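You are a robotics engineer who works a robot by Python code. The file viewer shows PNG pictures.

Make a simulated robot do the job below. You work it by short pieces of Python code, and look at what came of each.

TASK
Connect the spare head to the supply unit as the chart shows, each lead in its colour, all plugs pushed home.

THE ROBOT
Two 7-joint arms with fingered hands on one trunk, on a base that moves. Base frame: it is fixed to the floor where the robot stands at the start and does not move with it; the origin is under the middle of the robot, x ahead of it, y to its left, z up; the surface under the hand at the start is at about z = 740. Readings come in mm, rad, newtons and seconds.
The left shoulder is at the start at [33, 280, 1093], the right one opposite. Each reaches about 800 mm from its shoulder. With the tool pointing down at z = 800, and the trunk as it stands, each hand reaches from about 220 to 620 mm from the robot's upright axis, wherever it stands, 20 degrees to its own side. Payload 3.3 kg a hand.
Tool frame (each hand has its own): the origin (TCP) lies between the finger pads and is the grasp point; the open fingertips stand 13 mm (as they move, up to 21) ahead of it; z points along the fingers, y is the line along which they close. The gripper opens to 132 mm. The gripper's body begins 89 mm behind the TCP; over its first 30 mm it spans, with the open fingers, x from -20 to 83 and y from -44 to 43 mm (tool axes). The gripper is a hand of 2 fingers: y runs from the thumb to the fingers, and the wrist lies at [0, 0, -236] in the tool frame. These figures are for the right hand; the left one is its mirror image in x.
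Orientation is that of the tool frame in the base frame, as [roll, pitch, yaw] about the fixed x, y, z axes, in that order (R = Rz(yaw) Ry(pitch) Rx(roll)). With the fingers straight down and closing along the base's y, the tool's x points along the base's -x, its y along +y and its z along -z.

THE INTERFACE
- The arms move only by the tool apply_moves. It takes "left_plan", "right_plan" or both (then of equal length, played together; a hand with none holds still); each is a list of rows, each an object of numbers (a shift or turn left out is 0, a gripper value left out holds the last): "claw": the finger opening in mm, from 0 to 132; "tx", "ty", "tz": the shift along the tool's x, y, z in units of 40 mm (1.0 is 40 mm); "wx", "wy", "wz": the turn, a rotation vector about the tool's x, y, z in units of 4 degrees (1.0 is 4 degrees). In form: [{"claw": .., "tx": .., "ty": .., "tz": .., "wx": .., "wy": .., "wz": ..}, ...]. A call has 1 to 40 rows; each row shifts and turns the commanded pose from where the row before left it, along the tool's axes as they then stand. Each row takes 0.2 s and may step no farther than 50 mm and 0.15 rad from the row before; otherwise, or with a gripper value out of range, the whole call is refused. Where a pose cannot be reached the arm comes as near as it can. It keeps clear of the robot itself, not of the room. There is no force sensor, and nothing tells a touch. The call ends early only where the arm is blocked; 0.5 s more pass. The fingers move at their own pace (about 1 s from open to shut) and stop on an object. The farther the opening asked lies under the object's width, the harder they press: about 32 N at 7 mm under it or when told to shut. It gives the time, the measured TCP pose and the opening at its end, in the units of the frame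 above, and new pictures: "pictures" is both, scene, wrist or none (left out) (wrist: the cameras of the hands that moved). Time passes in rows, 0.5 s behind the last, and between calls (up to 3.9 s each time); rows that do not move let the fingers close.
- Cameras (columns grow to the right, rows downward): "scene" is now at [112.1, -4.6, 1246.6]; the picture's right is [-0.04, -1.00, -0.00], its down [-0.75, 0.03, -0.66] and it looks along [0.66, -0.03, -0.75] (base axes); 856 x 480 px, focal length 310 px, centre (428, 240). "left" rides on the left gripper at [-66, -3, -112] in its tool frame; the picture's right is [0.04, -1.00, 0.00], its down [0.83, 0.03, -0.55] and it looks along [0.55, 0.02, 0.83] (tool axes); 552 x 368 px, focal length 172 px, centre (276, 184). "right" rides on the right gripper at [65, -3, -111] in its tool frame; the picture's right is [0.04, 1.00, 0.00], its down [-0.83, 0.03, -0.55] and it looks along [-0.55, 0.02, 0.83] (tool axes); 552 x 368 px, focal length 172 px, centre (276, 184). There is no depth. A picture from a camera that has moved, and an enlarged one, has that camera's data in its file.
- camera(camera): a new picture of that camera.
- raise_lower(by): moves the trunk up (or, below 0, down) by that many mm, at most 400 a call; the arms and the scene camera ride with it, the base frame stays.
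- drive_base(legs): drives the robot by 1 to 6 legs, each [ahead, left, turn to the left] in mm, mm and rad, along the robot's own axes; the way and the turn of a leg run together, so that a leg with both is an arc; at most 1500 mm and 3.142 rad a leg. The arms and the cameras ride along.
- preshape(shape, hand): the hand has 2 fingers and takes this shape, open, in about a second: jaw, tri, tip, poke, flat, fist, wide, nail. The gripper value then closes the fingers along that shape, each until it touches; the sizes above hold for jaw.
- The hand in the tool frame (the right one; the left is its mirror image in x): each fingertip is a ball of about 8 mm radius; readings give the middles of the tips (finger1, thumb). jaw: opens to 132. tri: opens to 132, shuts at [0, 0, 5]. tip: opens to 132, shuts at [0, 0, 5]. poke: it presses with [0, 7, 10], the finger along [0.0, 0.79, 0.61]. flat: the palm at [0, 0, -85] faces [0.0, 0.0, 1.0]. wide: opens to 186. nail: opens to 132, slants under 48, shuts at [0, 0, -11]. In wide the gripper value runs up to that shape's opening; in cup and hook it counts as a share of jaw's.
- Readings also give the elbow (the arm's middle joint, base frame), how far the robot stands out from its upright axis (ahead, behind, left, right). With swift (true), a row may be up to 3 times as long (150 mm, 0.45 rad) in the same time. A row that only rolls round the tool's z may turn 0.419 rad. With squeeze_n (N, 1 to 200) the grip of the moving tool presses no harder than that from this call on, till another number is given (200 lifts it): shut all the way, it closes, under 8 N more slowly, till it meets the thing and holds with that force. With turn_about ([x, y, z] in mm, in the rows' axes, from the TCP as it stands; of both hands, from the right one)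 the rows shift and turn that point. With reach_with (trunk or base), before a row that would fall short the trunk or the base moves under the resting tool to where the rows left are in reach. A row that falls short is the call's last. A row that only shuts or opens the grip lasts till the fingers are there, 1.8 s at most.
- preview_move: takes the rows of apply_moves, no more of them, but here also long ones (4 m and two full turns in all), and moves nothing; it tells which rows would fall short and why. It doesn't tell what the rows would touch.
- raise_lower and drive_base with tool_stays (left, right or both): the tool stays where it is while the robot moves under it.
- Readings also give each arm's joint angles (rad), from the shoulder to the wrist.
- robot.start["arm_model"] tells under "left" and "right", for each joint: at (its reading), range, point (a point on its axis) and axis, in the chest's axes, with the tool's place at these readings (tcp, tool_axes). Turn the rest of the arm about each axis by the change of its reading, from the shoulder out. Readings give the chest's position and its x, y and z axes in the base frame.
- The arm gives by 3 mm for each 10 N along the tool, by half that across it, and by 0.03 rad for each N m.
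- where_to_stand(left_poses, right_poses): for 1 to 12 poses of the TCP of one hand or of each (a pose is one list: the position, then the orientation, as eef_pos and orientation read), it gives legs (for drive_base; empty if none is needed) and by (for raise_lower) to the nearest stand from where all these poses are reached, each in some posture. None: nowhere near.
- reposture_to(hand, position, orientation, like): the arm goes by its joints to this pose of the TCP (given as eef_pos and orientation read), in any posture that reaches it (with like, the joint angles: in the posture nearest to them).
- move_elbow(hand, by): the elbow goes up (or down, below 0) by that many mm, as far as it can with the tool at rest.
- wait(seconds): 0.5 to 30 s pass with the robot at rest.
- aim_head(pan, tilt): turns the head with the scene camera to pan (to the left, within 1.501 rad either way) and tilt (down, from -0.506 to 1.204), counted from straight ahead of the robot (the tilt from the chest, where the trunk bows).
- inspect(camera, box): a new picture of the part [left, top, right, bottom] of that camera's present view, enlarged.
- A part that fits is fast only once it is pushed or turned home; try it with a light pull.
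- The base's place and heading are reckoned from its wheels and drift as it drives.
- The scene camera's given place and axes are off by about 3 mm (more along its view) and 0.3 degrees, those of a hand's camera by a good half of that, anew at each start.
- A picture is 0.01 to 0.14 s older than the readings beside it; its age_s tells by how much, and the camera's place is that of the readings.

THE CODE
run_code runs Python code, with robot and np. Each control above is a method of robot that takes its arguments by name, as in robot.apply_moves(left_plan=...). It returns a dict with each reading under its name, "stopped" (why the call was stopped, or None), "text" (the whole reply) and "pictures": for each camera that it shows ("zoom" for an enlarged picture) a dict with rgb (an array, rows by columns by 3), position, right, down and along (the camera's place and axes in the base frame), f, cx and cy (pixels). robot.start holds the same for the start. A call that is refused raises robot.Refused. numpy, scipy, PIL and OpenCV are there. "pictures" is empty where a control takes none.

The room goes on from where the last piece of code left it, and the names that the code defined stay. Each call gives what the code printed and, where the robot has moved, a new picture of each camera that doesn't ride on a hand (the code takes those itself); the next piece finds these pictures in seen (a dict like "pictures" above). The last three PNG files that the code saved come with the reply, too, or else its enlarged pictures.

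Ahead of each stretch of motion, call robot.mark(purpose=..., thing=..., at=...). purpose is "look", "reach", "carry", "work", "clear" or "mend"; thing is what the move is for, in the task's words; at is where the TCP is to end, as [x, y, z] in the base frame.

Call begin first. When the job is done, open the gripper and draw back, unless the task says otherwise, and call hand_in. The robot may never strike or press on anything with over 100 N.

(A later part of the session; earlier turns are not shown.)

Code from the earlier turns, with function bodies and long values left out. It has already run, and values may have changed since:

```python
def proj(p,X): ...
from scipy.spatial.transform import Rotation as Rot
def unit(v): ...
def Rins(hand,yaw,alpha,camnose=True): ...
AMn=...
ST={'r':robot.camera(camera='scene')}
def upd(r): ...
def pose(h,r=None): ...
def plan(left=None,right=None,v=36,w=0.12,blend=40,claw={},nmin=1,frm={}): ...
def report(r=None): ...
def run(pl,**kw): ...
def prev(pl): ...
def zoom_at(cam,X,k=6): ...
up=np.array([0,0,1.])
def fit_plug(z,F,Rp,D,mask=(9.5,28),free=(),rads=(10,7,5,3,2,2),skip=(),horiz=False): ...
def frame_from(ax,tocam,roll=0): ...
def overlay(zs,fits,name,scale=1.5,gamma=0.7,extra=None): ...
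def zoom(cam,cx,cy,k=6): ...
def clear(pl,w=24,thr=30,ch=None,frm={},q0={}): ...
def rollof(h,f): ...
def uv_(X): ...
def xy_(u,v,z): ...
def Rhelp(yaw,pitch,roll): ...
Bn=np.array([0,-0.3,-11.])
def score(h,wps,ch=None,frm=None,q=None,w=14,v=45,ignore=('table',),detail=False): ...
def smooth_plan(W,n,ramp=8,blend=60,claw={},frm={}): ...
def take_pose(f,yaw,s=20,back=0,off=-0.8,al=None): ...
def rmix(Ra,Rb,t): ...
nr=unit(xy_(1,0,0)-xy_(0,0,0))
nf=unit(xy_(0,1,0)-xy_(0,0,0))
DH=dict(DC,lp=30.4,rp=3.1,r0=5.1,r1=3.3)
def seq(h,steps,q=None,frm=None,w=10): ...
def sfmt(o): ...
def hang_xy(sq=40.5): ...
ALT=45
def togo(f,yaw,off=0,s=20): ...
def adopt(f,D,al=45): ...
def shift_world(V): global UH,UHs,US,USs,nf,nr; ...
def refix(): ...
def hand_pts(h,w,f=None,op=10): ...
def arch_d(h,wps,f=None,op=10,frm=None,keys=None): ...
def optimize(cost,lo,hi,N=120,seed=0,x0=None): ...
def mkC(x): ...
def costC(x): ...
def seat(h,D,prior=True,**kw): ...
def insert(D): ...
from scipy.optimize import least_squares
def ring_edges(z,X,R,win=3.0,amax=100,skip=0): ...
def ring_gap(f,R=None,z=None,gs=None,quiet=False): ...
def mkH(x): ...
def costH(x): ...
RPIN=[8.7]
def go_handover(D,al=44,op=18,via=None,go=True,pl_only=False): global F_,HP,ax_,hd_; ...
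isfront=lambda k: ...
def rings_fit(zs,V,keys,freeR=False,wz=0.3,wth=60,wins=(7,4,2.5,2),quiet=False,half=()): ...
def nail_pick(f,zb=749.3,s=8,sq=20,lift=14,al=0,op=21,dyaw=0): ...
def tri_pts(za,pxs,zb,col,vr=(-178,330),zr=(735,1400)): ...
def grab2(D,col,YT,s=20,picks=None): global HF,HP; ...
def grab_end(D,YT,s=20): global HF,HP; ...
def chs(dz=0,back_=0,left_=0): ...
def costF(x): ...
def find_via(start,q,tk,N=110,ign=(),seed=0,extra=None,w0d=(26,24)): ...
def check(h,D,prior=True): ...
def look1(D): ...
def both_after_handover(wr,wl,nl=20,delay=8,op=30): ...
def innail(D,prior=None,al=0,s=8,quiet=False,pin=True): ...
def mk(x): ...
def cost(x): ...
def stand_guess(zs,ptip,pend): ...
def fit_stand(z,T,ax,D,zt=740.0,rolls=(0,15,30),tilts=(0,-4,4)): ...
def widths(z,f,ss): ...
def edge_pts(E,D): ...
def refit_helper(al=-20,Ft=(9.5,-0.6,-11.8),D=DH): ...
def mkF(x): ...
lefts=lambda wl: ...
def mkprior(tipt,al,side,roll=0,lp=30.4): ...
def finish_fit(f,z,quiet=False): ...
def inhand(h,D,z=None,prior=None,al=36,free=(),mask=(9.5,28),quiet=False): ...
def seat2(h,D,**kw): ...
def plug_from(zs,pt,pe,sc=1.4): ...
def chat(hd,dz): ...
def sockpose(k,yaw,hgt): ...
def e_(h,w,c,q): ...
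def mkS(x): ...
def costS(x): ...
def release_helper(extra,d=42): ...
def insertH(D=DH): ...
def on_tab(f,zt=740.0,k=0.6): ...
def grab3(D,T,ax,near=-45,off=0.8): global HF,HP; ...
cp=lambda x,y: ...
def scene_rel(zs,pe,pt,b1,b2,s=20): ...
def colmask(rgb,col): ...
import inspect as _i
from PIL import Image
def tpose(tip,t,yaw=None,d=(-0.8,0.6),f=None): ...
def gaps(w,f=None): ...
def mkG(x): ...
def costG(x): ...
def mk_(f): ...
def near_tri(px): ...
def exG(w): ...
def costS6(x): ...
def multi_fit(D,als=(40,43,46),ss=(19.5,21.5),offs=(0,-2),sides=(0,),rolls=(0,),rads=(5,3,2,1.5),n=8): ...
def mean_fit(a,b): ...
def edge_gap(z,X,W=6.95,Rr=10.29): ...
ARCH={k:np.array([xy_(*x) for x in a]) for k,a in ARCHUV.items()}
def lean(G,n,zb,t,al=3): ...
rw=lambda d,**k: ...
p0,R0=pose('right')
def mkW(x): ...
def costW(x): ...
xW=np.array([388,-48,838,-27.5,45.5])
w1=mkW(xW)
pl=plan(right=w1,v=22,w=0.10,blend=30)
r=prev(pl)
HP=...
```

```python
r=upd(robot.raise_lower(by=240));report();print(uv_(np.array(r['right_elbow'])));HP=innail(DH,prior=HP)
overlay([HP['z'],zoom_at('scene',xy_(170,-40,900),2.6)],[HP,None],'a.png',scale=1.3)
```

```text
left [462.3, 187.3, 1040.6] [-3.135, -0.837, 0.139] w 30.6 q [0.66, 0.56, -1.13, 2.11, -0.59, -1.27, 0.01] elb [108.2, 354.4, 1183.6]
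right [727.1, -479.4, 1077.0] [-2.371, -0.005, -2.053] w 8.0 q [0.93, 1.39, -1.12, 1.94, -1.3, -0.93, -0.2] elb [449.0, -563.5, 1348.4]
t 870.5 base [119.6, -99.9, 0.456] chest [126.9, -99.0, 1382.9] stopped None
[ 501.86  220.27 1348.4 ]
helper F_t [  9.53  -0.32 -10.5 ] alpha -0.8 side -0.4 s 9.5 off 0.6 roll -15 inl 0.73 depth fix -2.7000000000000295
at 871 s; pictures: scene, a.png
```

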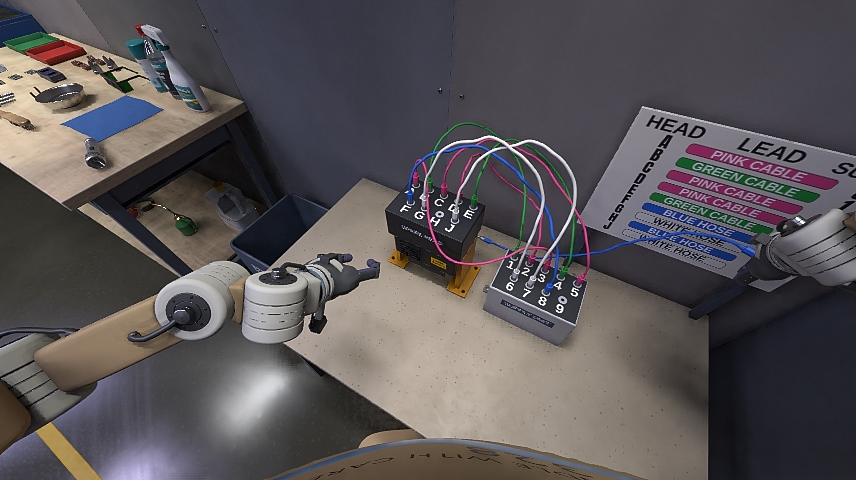

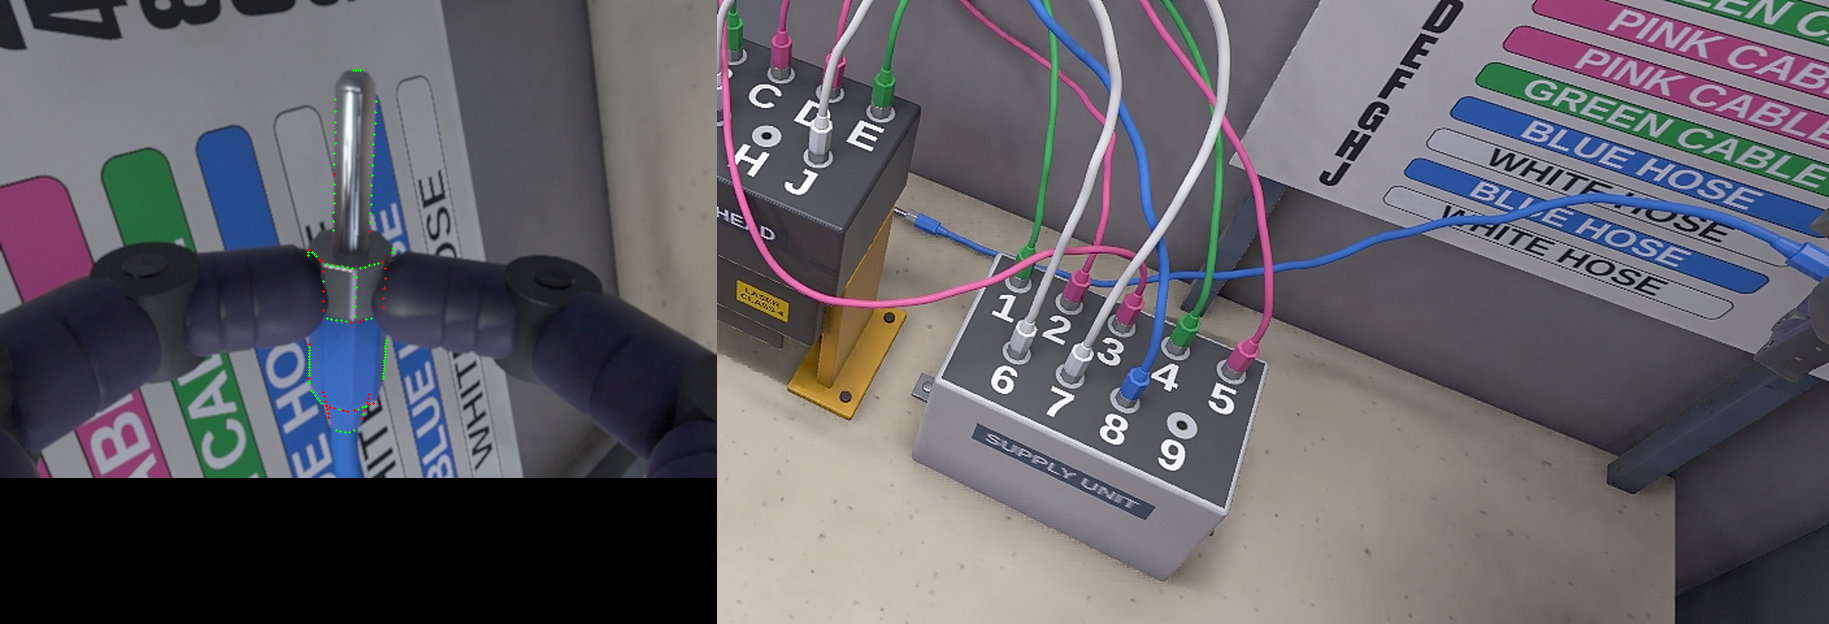

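```python
for hd in (-17.8,):
  for lift in ([(xy_(388,-30,1220),Rhelp(-22,47,0)),(xy_(392,0,1340),Rhelp(-16,48,0)),(xy_(395,45,1358),Rhelp(-12,48,0)),(xy_(365,135,1358),Rhelp(-5,50,0)),(xy_(285,185,1358),Rhelp(3,52,0))],
               [(xy_(385,-10,1200),Rhelp(-20,47,0)),(xy_(390,15,1340),Rhelp(-14,48,0)),(xy_(395,45,1358),Rhelp(-12,48,0)),(xy_(365,135,1358),Rhelp(-5,50,0)),(xy_(285,185,1358),Rhelp(3,52,0))]):
    o,q=seq('right',[('turn',hd)]);print(sfmt(o),q.round(2));o,q=seq('right',[('turn',hd),('arm',lift[:1]),('arm',lift[1:2]),('arm',lift[2:])]);print(sfmt(o),q.round(2))
print(AMn['right']['rng'].round(2).T)
```

```text
0.06 48 rwall [ 1.31  0.03 -1.11  0.59 -0.58 -0.82 -1.57]
0.06 48 rwall | 0.35 84 chart | 0.00 125 rwall | -3.26 145 rwall [ 1.19 -0.4   0.03  2.11 -0.2  -2.01 -3.  ]
0.06 48 rwall [ 1.31  0.03 -1.11  0.59 -0.58 -0.82 -1.57]
0.06 48 rwall | 0.25 100 rwall | 0.00 92 rwall | 0.00 23 rwall [ 2.28  0.45 -1.45  1.92 -1.47  0.08 -0.38]
[[-1.15 -0.4  -2.57  0.03 -1.47 -2.01 -3.  ]
 [ 2.97  2.57  2.57  2.51  1.47  2.01  3.  ]]
at 871 s; pictures: none, as the robot has not moved
```

```python
ARCHUV={k:np.array([uv_(x) for x in a]) for k,a in ARCH.items()}
r=upd(robot.drive_base(legs=[[0,0,float(-0.308-ST['r']['robot x, y, heading'][2])]],tool_stays='right'));report();HP=innail(DH,prior=HP)
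print([l for l in r['text'].split('\n') if not l.startswith(('left_','right_'))][:4],uv_(np.array(r['right_elbow'])))
```

```text
left [565.6, -123.4, 1040.6] [-3.139, -0.838, -0.622] w 30.6 q [0.66, 0.56, -1.13, 2.11, -0.59, -1.27, 0.01] elb [424.4, 239.7, 1185.8]
right [728.8, -477.0, 1078.8] [-2.365, -0.004, -2.05] w 7.9 q [1.34, 0.04, -1.34, 0.59, -0.7, -0.7, -1.29] elb [336.1, -442.3, 1320.5]
t 877.3 base [122.0, -98.1, -0.312] chest [127.8, -98.5, 1382.9] stopped None
helper F_t [  9.74  -0.87 -10.7 ] alpha -1.6 side -0.2 s 9.7 off 0.6 roll -17 inl 0.70 depth fix -3.100000000000028
['time_s: 877.3', 'trunk travel left (down, up): [-664.0, 97.0]', 'robot x, y, heading: [122.0, -98.1, -0.312]', 'stands out: [718.0, 310.0, 483.0, 338.0]'] [ 393.02  345.14 1320.5 ]
at 877 s; pictures: scene, 1774_zoom.png
```

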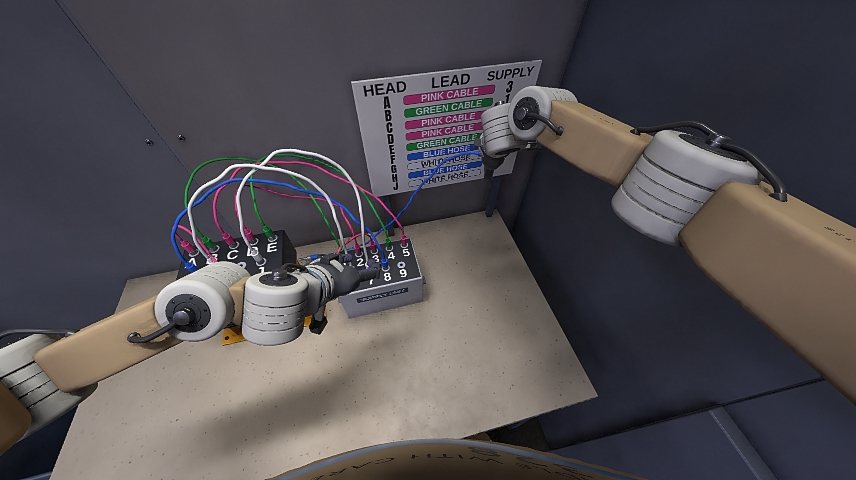

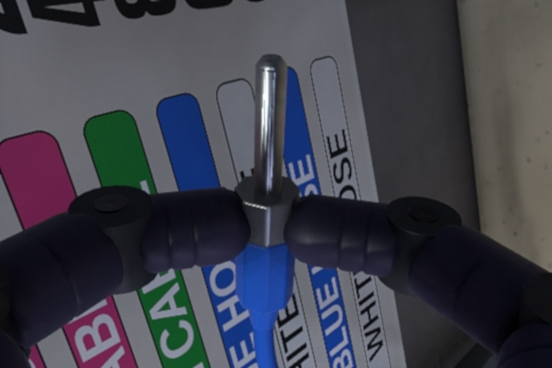

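```python
lift=[(xy_(388,-18,1210),Rhelp(-20,47,0)),(xy_(392,15,1345),Rhelp(-13,48,0))]
Wstand=(xy_(5,240,860),Rins('left',-47,50))
pl=smooth_plan({'right':lift,'left':[(xy_(30,200,990),rmix(pose('left')[1],Wstand[1],0.4)),Wstand]},17,ramp=5,blend=70);clear(pl,w=10,thr=70);r=prev(pl)
print(arch_d('left',[(xy_(30,200,990),rmix(pose('left')[1],Wstand[1],0.4)),Wstand],None,30))
if 'short' not in r['text']:
    run(pl);HP=innail(DH,prior=HP);zs=zoom_at('scene',xy_(200,0,830),3.5);zr=zoom('right',340,200,2.0);overlay([zs,zr],[None,None],'a.png',scale=1.3)
    print(uv_(np.array(ST['r']['right_elbow'])))
```

```text
right margin 0.02 {'chart': (69.8, 0, 0)} end q [1.89, 0.27, -1.25, 0.94, -1.45, -0.39, -1.06] elb [ 302. -500. 1482.]
left margin 0.38 {} end q [0.74, 0.63, -2.0, 1.79, 0.37, -0.83, -0.4] elb [ 426.  260. 1190.]
{'right_plan': 17, 'left_plan': 17} every row is in reach
left fingertips at the last pose, as now bent (base frame): [[468.0, -86.0, 856.0], [501.0, -54.0, 857.0]]
right fingertips at the last pose, as now bent (base frame): [[647.0, -474.0, 1346.0], [664.0, -478.0, 1362.0]]
53.418404821494775
left [482.4, -67.4, 860.0] [3.138, -0.697, -0.813] w 30.6 q [0.7, 0.65, -1.95, 1.8, 0.37, -0.82, -0.44] elb [416.7, 263.6, 1187.5]
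right [662.2, -478.0, 1343.1] [-2.412, -0.002, -1.803] w 8.5 q [1.9, 0.27, -1.26, 0.96, -1.47, -0.39, -1.03] elb [296.6, -502.4, 1482.5]
t 881.9 base [122.0, -98.1, -0.311] chest [127.4, -100.5, 1383.8] stopped None
["left joints allow a turn about the tool's z of: [2.967, -4.887]", "right joints allow a turn about the tool's z of: [4.014, -2.618]"]
helper F_t [  9.87  -0.77 -11.05] alpha -6.2 side 1.7 s 9.8 off 1.0 roll -17 inl 0.72 depth fix -2.800000000000029
[ 456.9   378.19 1482.5 ]
at 886 s; pictures: scene, a.png
```

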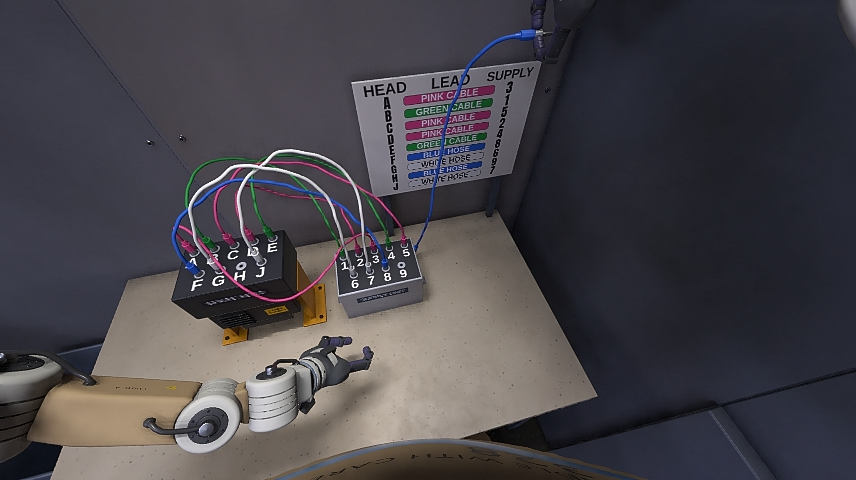

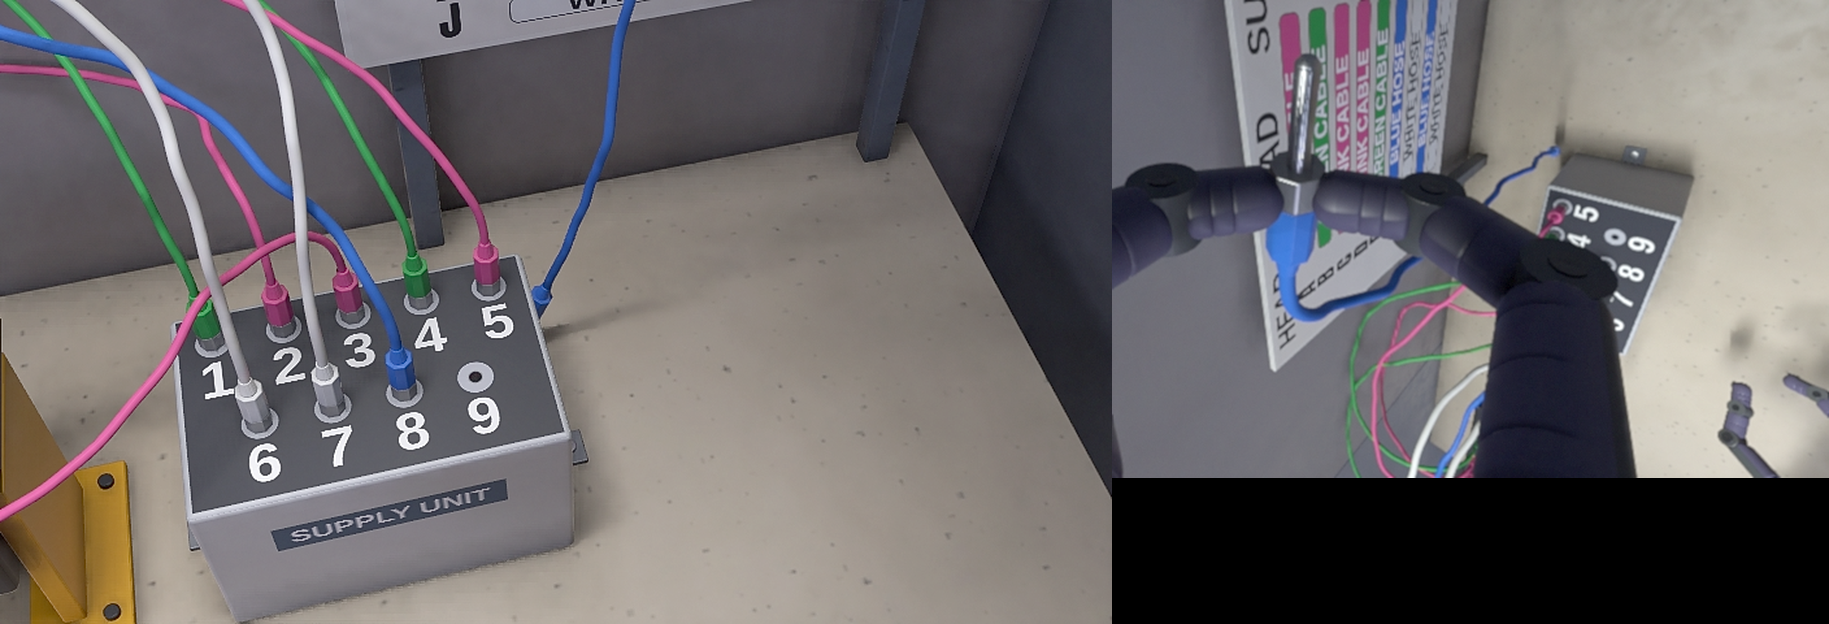

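```python
V=refix();shift_world(V);ARCH={k:np.array([xy_(*x) for x in a]) for k,a in ARCHUV.items()}
zs=zoom_at('scene',xy_(270,-20,1050),1.8);zr=zoom('right',276,184,1.0);zr2=zoom('right',370,150,5.0)
print(tri_pts(zr2,[(x,y) for x,y in [(255,168),(200,190),(150,218),(125,262)]],zs,'blue',zr=(735,1400)))
overlay([zs,zr2],[None,None],'a.png',scale=1.3)
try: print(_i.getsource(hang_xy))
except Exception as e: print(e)
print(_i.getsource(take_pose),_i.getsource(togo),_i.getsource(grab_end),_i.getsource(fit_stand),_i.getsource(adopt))
```

```text
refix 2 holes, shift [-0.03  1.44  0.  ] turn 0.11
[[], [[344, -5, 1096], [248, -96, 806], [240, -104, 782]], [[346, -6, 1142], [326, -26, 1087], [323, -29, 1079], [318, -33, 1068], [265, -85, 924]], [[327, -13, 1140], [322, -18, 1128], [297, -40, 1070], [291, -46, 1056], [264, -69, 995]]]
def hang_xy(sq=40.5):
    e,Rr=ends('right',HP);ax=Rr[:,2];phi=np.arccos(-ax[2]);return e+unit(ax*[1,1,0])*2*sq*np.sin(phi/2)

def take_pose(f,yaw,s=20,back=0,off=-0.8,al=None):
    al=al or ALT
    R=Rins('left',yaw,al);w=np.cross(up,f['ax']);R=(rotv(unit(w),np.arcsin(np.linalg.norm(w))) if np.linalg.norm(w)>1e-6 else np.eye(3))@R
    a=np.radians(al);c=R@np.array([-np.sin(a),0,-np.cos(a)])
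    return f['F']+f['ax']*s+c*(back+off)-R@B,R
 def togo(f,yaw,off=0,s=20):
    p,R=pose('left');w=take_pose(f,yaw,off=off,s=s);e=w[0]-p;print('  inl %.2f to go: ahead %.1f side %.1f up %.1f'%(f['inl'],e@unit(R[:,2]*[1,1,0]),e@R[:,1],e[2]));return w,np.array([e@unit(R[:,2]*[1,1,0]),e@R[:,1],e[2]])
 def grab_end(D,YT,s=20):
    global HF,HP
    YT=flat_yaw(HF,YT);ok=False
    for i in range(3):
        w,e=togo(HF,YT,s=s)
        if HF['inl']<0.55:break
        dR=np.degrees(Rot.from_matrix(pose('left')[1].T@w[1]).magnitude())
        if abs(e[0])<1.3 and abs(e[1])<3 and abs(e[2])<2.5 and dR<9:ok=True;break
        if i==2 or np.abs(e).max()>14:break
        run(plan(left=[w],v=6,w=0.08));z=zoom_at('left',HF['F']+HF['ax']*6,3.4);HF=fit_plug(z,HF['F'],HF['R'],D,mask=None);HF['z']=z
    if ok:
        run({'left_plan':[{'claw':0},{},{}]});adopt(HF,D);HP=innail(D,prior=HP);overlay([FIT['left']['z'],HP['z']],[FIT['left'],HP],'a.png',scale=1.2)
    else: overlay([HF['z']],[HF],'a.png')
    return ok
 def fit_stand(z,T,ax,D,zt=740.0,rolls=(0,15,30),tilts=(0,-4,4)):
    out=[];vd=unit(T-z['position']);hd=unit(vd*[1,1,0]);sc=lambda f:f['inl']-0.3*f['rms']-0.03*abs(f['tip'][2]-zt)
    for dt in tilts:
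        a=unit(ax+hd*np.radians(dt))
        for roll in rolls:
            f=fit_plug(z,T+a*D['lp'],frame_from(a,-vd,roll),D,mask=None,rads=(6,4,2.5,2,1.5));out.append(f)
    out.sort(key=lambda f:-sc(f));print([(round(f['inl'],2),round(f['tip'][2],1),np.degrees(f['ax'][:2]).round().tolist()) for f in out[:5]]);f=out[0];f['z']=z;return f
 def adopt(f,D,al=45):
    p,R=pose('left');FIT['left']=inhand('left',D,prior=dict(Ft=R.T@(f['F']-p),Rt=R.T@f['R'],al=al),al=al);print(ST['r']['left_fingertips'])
at 887 s; pictures: a.png
```

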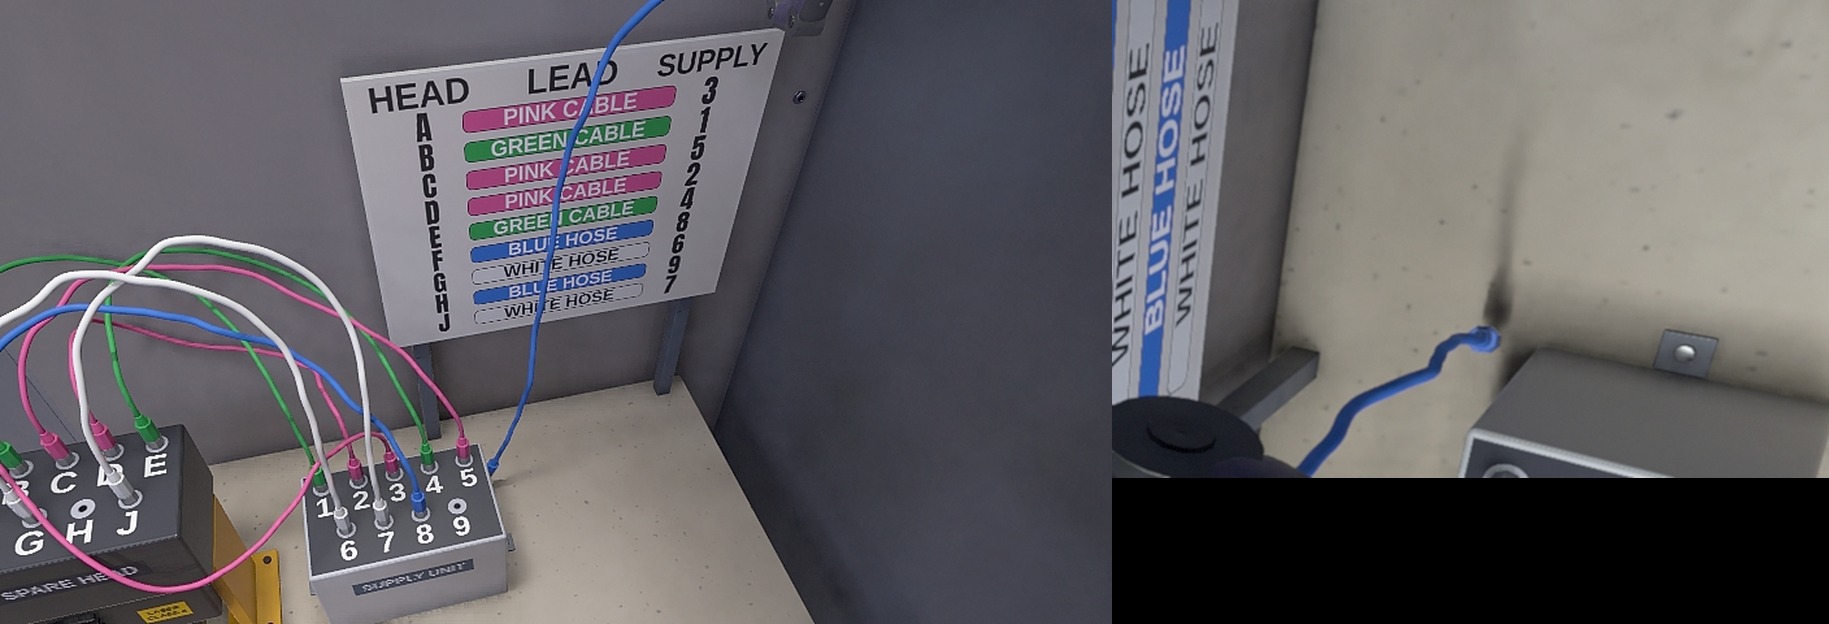

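```python
lift2=[(xy_(402,50,1348),Rhelp(-12,48,0)),(xy_(388,150,1349),Rhelp(-6,50,0)),(xy_(300,200,1350),Rhelp(3,52,0)),(xy_(190,192,1351),Rhelp(12,52,0))]
pl=smooth_plan({'right':lift2},24,ramp=7,blend=50);clear(pl,w=10,thr=70);r=prev(pl)
o,q=seq('right',[('arm',lift2[:1]),('arm',lift2[1:2]),('arm',lift2[2:3]),('arm',lift2[3:])]);print(sfmt(o),q.round(2))
```

```text
right margin 0.00 {'rwall': (8.1, 10, 23)} end q [2.16, 0.24, -1.36, 1.87, -1.47, 0.03, -0.35] elb [ 274. -483. 1549.]
{'right_plan': 24} every row is in reach
right fingertips at the last pose, as now bent (base frame): [[494.0, -258.0, 1354.0], [513.0, -254.0, 1368.0]]
9.00 1000000000 None | 0.00 1 rwall | 0.00 30 rwall | 0.00 104 rwall [ 2.22  0.23 -1.36  1.87 -1.47  0.03 -0.36]
at 887 s; pictures: scene
```

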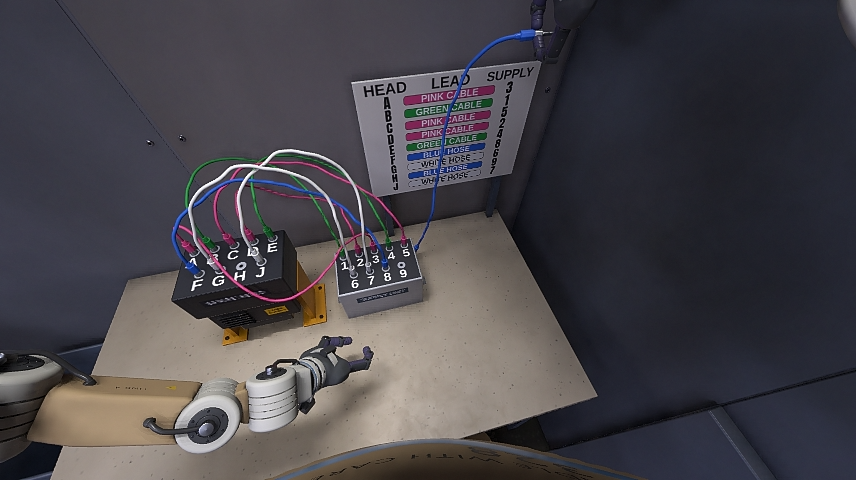

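```python
p0,R0=pose('right');print(uv_(hang_xy(52)),uv_(p0))
def by_plumb(u,v,z,yw,pt,off=118):
    R=Rhelp(yw,pt,0);pl_=xy_(u,v,z);return pl_+R[:,0]*off+(R[:,2]*[1,1,0])*11,R
print(uv_(by_plumb(270,-3,1343,-13,48)[0]))
def mkL(x): return [by_plumb(x[0],45,1347,x[1],x[2]),by_plumb(x[3],150,1348,x[4],x[5]),by_plumb(185,205,1350,x[6],x[7]),by_plumb(85,208,1351,x[8],x[9])]
def costL(x):
    w=mkL(x);s=score('right',[(p0+nf*8,R0)]+w,w=10,v=30);Ra=[R0]+[t[1] for t in w];A=sum(Rot.from_matrix(a_.T@b_).magnitude() for a_,b_ in zip(Ra[:-1],Ra[1:]))
    return 300*min(s[0],0.1)+1.2*min(s[1],50)-12*A+0.2*(x[0]+x[3])+20*min(1.47-abs(s[3][4]),0.3),round(s[0],2),round(s[1]),s[2],s[3].round(2),round(A,2)
xL=optimize(costL,[250,-25,30,235,-25,30,-15,30,0,35],[275,15,55,268,25,55,25,55,25,55],N=140)
print([uv_(w[0]).round() for w in mkL(xL)])
```

```text
[ 294.16    0.29 1349.2 ] [ 396.1   17.7 1343.1]
[ 388.      4.41 1343.  ]
[274.1, -16.6, 49.5, 268.0, -25.0, 52.1, -10.5, 51.6, 0.0, 52.2] (np.float64(0.0), 52, 'rwall', array([ 2.27,  0.17, -1.48,  1.84, -1.46,  0.06, -0.12]), 0.65)
[array([ 391.,   60., 1347.]), array([ 382.,  182., 1348.]), array([ 303.,  208., 1350.]), array([ 202.,  189., 1351.])]
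at 887 s; pictures: none, as the robot has not moved
```

```python
xL=np.array([272,-16,49.5,258,-20,52,-7,52,10,52]);print(costL(xL));lift2=mkL(xL);print([uv_(w[0]).round() for w in lift2])
pl=smooth_plan({'right':lift2},25,ramp=7,blend=50);clear(pl,w=10,thr=70);r=prev(pl)
if 'short' not in r['text'] and costL(xL)[2]>=35:
    run(pl);HP=innail(DH,prior=HP);zl=zoom('left',260,120,2.0);zs=zoom_at('scene',xy_(130,190,765),4)
    overlay([zs,zl],[None,None],'a.png',scale=1.2)
```

```text
(np.float64(153.74981199008133), np.float64(0.0), 46, 'rwall', array([ 2.14,  0.22, -1.38,  1.77, -1.46,  0.  , -0.42]), 0.66)
[array([ 389.,   59., 1347.]), array([ 374.,  172., 1348.]), array([ 303.,  201., 1350.]), array([ 197.,  169., 1351.])]
right margin 0.00 {'rwall': (46.7, 11, 23)} end q [2.14, 0.22, -1.38, 1.77, -1.46, 0.0, -0.42] elb [ 280. -480. 1544.]
{'right_plan': 25} every row is in reach
right fingertips at the last pose, as now bent (base frame): [[516.0, -267.0, 1354.0], [535.0, -263.0, 1368.0]]
left [482.8, -67.6, 860.3] [3.138, -0.697, -0.813] w 30.6 q [0.7, 0.65, -1.95, 1.8, 0.36, -0.82, -0.44] elb [418.4, 265.6, 1186.2]
right [530.5, -263.5, 1351.8] [-2.476, 0.0, -1.39] w 7.8 q [2.43, 0.23, -1.77, 1.84, -1.07, 0.18, -0.31] elb [231.0, -467.5, 1595.9]
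t 893.0 base [122.0, -98.1, -0.311] chest [127.4, -99.2, 1381.8] stopped None
["right joints allow a turn about the tool's z of: [3.316, -2.967]"]
helper F_t [  9.54  -0.86 -10.95] alpha -6.9 side 3.9 s 9.4 off 1.2 roll 21 inl 0.51 depth fix 0.9999999999999574
at 894 s; pictures: scene, a.png
```

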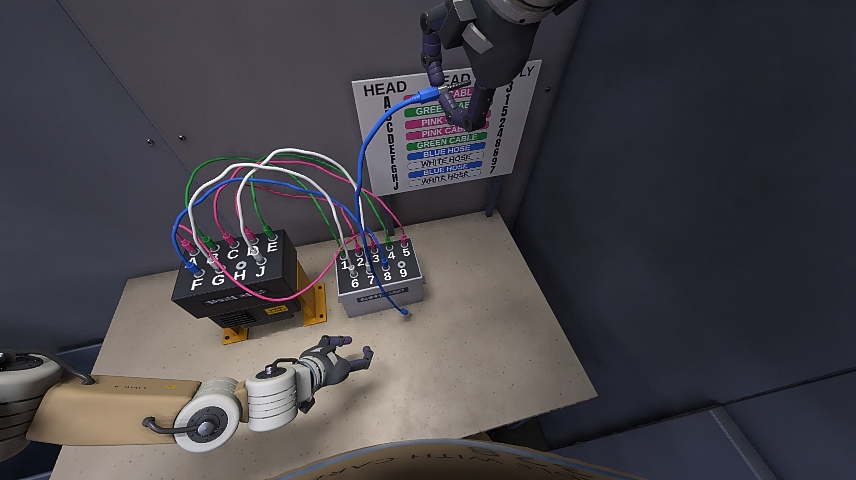

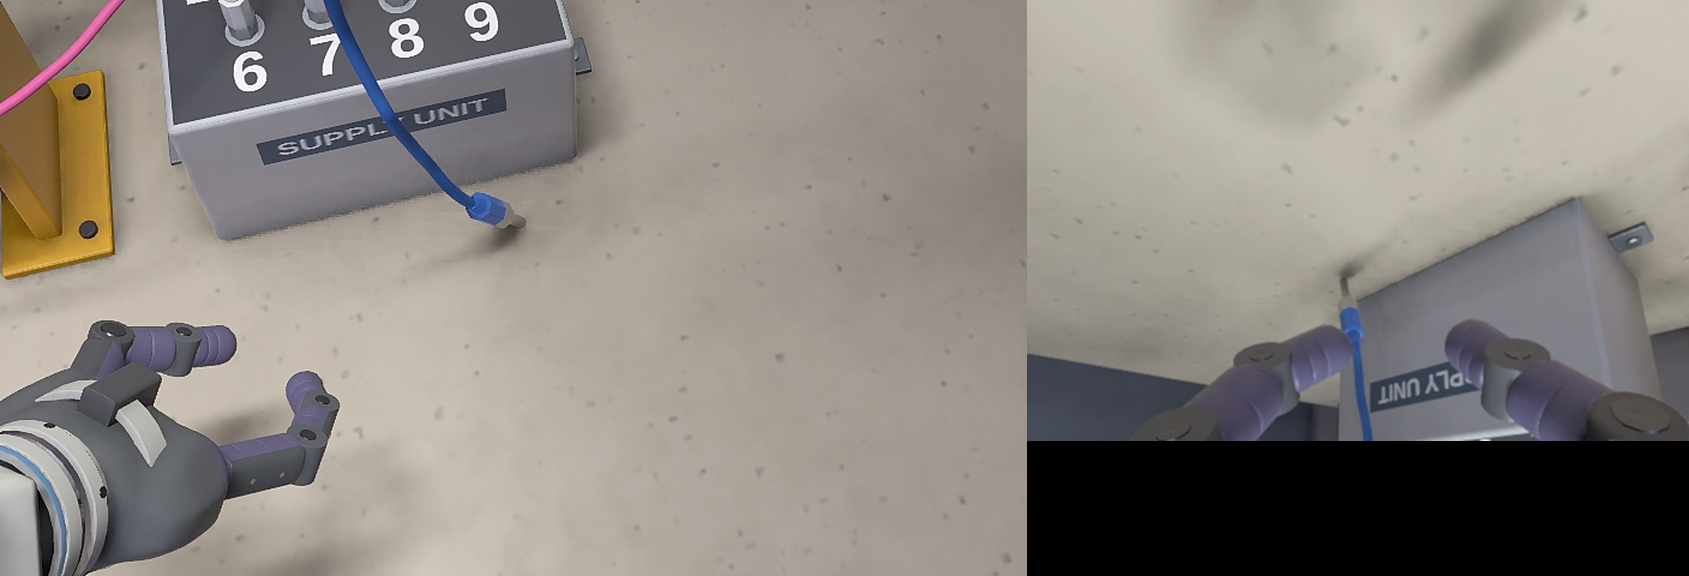

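```python
zr=zoom('right',276,190,4.0);T,axp=stand_guess(zs,(524/1.2,223/1.2),(467/1.2,203/1.2));print(uv_(T),axp,uv_(hang_xy(52)))
print(ST['r']['right_fingertips'])
overlay([zr,HP['z']],[None,HP],'a.png',scale=1.6,gamma=0.6)
```

```text
[145.01 144.33 742.  ] [-0.1   0.44  0.89] [  94.23  191.33 1358.7 ]
[[0.0, 11.3, -12.4], [0.0, -12.5, -10.5]]
at 894 s; pictures: a.png
```

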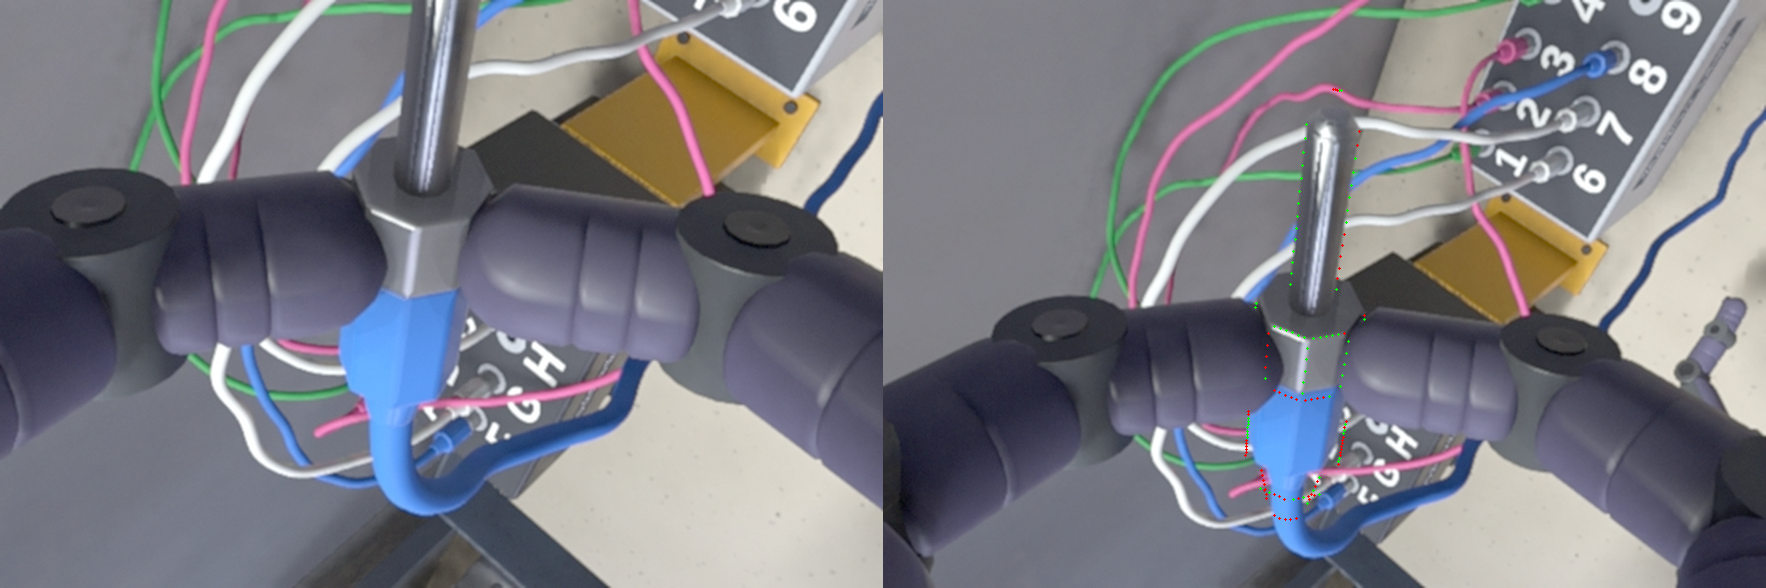

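```python
def helper_multi(als=(-8,-14,-20),rolls=(-22,-12),sides=(0,4,-4),n=5):
    p,R=pose('right');z=zoom('right',276,170,3);out=[]
    for al in als:
        for ro in rolls:
            for sd in sides:
                a=np.radians(al);nn=R@unit([np.cos(a),np.sin(np.radians(sd)),np.sin(a)]);c=R@np.array([np.sin(a),0,-np.cos(a)])
                f=fit_plug(z,p+R@(Bn+[0,-0.5,0])-1.0*c+8.8*nn,frame_from(-nn,c,ro),DH,mask=(2,21),rads=(5,3,2,2));f['Ft']=R.T@(f['F']-p);f['Rt']=R.T@f['R'];at=-R.T@f['ax'];f['al']=np.degrees(np.arctan2(at[2],at[0]));f['side']=np.degrees(np.arcsin(at[1]));out.append(f)
    out.sort(key=lambda f:-(f['inl']-0.3*f['rms']))
    for f in out[:n]:print(f['Ft'],'al %.1f side %.1f roll %.0f inl %.2f'%(f['al'],f['side'],rollof('right',f),f['inl']))
    return out[0]
HP=innail(DH,prior=helper_multi());overlay([HP['z']],[HP],'a.png',scale=1.6,gamma=0.6);print(uv_(hang_xy(52)),ALT)
```

```text
[ 8.62 -0.91 -9.88] al -5.7 side 4.0 roll 22 inl 0.59
[ 7.51 -0.18 -9.31] al -11.3 side 5.9 roll 17 inl 0.46
[ 7.51 -0.19 -9.31] al -11.3 side 5.8 roll 17 inl 0.44
[  9.44  -0.67 -10.86] al -7.2 side 1.5 roll 17 inl 0.45
[  8.86  -0.66 -10.12] al -6.6 side 3.1 roll 12 inl 0.44
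helper F_t [  9.3   -0.93 -11.07] alpha -5.7 side 4.1 s 9.2 off 0.9 roll 22 inl 0.57 depth fix -1.400000000000034
[  93.48  192.69 1359.62] 45
at 894 s; pictures: a.png
```

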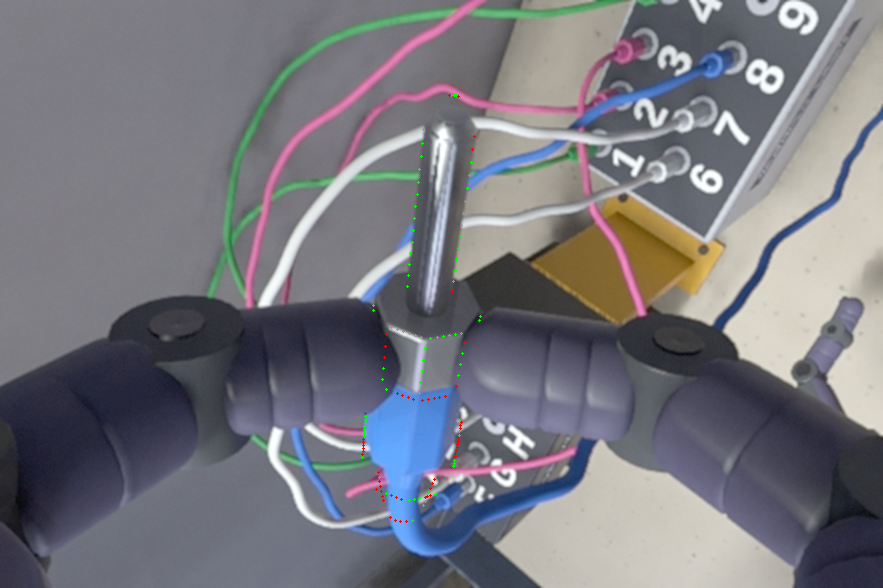

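```python
def helper_multi(als=(-16,-20,-24),rolls=(-22,-15),sides=(3,),ss=(8,9.3),offs=(0,1.5),n=6):
    p,R=pose('right');z=zoom('right',276,170,3);out=[]
    for al in als:
        for ro in rolls:
            for sd in sides:
              for s in ss:
                for of in offs:
                    a=np.radians(al);nn=R@unit([np.cos(a),np.sin(np.radians(sd)),np.sin(a)]);c=R@np.array([np.sin(a),0,-np.cos(a)])
                    f=fit_plug(z,p+R@(Bn+[0,-0.5,0])-of*c+s*nn,frame_from(-nn,c,ro),DH,mask=(2,21),rads=(4,3,2,2));f['Ft']=R.T@(f['F']-p);f['Rt']=R.T@f['R'];at=-R.T@f['ax'];f['al']=np.degrees(np.arctan2(at[2],at[0]));f['side']=np.degrees(np.arcsin(at[1]));f['z']=z;out.append(f)
    out.sort(key=lambda f:-(f['inl']-0.3*f['rms']))
    for f in out[:n]:print(f['Ft'],'al %.1f side %.1f roll %.0f inl %.2f'%(f['al'],f['side'],rollof('right',f),f['inl']))
    return out[0]
h_=helper_multi();HP=innail(DH,prior=h_);overlay([h_['z'],HP['z']],[h_,HP],'a.png',scale=1.6,gamma=0.6);print(uv_(hang_xy(52)))
```

```text
[  9.54  -0.89 -16.8 ] al -18.1 side 3.5 roll 19 inl 0.45
[ 10.15  -0.92 -17.58] al -21.9 side 3.7 roll 19 inl 0.44
[ 6.02 -0.53 -6.36] al -12.0 side 2.4 roll 18 inl 0.40
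[ 6.8  -0.66 -9.39] al -14.3 side 2.3 roll 17 inl 0.39
[  7.28  -0.59 -13.43] al -24.3 side 2.2 roll 15 inl 0.37
[ 10.05  -0.85 -18.07] al -18.6 side 3.4 roll -14 inl 0.38
helper F_t [  8.18  -3.27 -15.51] alpha -44.9 side -0.0 s 9.0 off 2.6 roll -10 inl 0.50 depth fix -2.4000000000000306
[ 124.47  152.62 1342.36]
at 894 s; pictures: a.png
```

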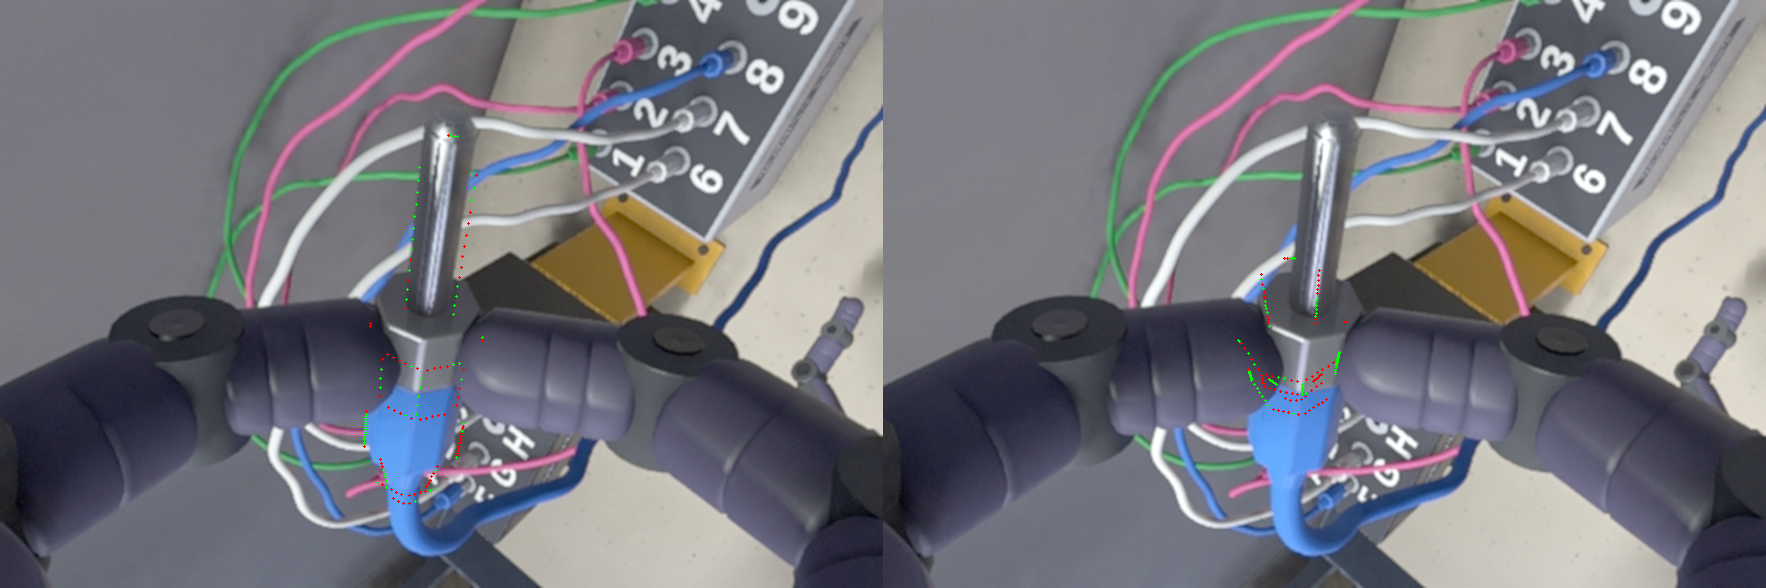

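```python
z=h_['z'];p,R=pose('right');Rc=13.9/2/np.cos(np.pi/8)
def mkplug(x):
    a=np.radians(x[3]);nn=R@unit([np.cos(a),np.sin(np.radians(x[4])),np.sin(a)]);c=R@np.array([np.sin(a),0,-np.cos(a)]);return p+R@x[:3],frame_from(-nn,c,x[5])
def vert(F,Rp,k,s): a=np.pi/8+k*np.pi/4;return F+Rp@[Rc*np.cos(a),Rc*np.sin(a),s]
F,Rp=mkplug(np.array([8.8,-0.8,-12,-12,3,-20]));print([(k,(proj(z,vert(F,Rp,k,0))*1.6).round()) for k in range(8)],proj(z,F-Rp[:,2]*27.3)*1.6)
im=Image.fromarray((255*(zr['rgb']/255.)**0.55).astype(np.uint8)).crop((176,50,376,330)).resize((1000,1400),Image.LANCZOS);im.save('a.png')
```

```text
[(0, array([425., 351.])), (1, array([386., 336.])), (2, array([374., 307.])), (3, array([394., 284.])), (4, array([432., 278.])), (5, array([468., 292.])), (6, array([483., 319.])), (7, array([466., 344.]))] [447.8 136.7]
at 894 s; pictures: a.png
```

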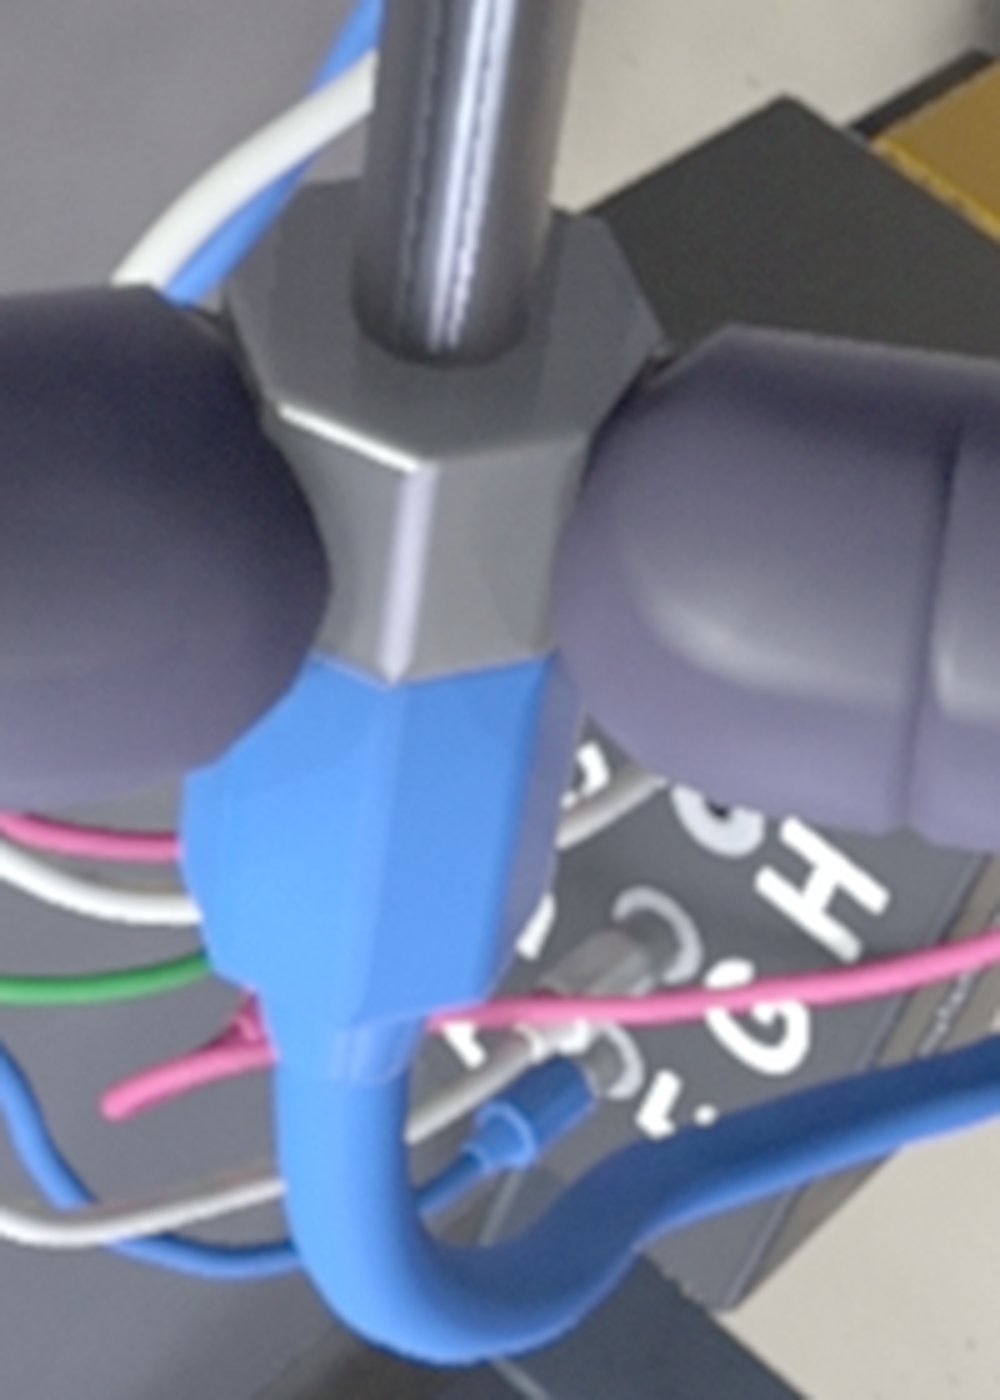

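```python
cv_=lambda x,y:np.array([176+x/5,50+y/5])
obs=[(0,0,cv_(415,470)),(1,0,cv_(272,410)),(2,0,cv_(220,290)),(3,0,cv_(295,187)),(5,0,cv_(602,217)),(6,0,cv_(668,340)),(7,0,cv_(590,432)),(0,11.2,cv_(392,683)),(0,32.6,cv_(350,1027)),(1,32.6,cv_(222,980)),(7,32.6,cv_(485,1000))]
def resm(x):
    F,Rp=mkplug(x);return np.r_[np.concatenate([proj(zr,vert(F,Rp,k,s))-uv for k,s,uv in obs]),(proj(z,F-Rp[:,2]*27.3)-np.array([447,135])/1.6)*0.7]
s_=least_squares(resm,[8.8,-0.8,-12,-12,3,-20],loss='soft_l1');print(s_.x,np.abs(s_.fun).round(1))
def set_helper(F,Rp):
    p,R=pose('right');f=dict(D=DH,F=F,R=Rp,ax=Rp[:,2],tip=F-Rp[:,2]*DH['lp'],inl=1,rms=0,z=z,uv=np.zeros((0,2)),ok=[]);f['Ft']=R.T@(F-p);f['Rt']=R.T@Rp;f['tipt']=R.T@(f['tip']-p);f['axt']=R.T@f['ax']
    at=-f['axt'];f['al']=np.degrees(np.arctan2(at[2],at[0]));f['side']=np.degrees(np.arcsin(at[1]));a=np.radians(f['al']);c=R@np.array([np.sin(a),0,-np.cos(a)]);d=(p+R@Bn)-F;f['s']=d@f['ax'];f['off']=(d-f['s']*f['ax'])@c
    print('F_t',f['Ft'],'al %.1f side %.1f s %.1f off %.1f roll %.0f'%(f['al'],f['side'],f['s'],f['off'],rollof('right',f)));return f
HP=set_helper(*mkplug(s_.x));HP0=dict(HP);print(uv_(hang_xy(52)))
```

```text
[  8.48  -1.05  -8.86 -14.47   3.8  -20.31] [1.9 0.  0.9 1.3 0.5 1.1 0.3 0.1 0.6 0.7 1.8 1.3 0.1 1.4 0.7 1.2 0.1 1.2 0.  1.4 0.5 0.1 0.7 0.6]
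F_t [ 8.48 -1.05 -8.86] al -14.5 side 3.8 s 7.6 off 4.2 roll 20
[  96.17  180.59 1352.81]
at 894 s; pictures: none, as the robot has not moved
```

```python
p,R=pose('right');uv=uv_(p);w1=(xy_(uv[0]-46,uv[1]+33,1355.5),R);w2=(xy_(uv[0]-48,uv[1]+35,1361),R)
a_=smooth_plan({'right':[w1]},8,ramp=3,blend=0)['right_plan'];b_=smooth_plan({'right':[w2]},4,ramp=2,blend=0,frm={'right':w1})['right_plan']
pl={'right_plan':a_+b_,'left_plan':smooth_plan({'left':[(xy_(-2,258,830),Rins('left',-47,44))]},12,ramp=4,blend=0)['left_plan']};r=prev(pl)
if 'short' not in r['text']:
    robot.mark(purpose='reach',thing='hanging plug of the blue hose',at=xy_(60,205,792).tolist())
    run(pl);zl=zoom('left',276,140,2.6);zs=zoom_at('scene',xy_(75,195,765),5)
    overlay([zs,zl],[None,None],'a.png',scale=1.2)
```

```text
{'right_plan': 12, 'left_plan': 12} every row is in reach
left fingertips at the last pose, as now bent (base frame): [[449.0, -76.0, 826.0], [482.0, -45.0, 827.0]]
right fingertips at the last pose, as now bent (base frame): [[486.0, -215.0, 1363.0], [505.0, -212.0, 1377.0]]
left [463.7, -58.6, 829.6] [-3.132, -0.801, -0.831] w 30.6 q [0.56, 0.6, -2.04, 1.64, 0.69, -0.65, -0.61] elb [386.3, 258.2, 1163.1]
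right [501.5, -212.6, 1360.6] [-2.476, 0.0, -1.39] w 7.8 q [2.5, 0.11, -1.7, 1.86, -1.09, 0.21, -0.14] elb [225.4, -428.4, 1615.8]
t 897.4 base [122.0, -98.1, -0.311] chest [126.9, -98.7, 1381.7] stopped None
["left joints allow a turn about the tool's z of: [2.618, -4.887]", "right joints allow a turn about the tool's z of: [3.142, -3.142]"]
at 898 s; pictures: scene, a.png
```

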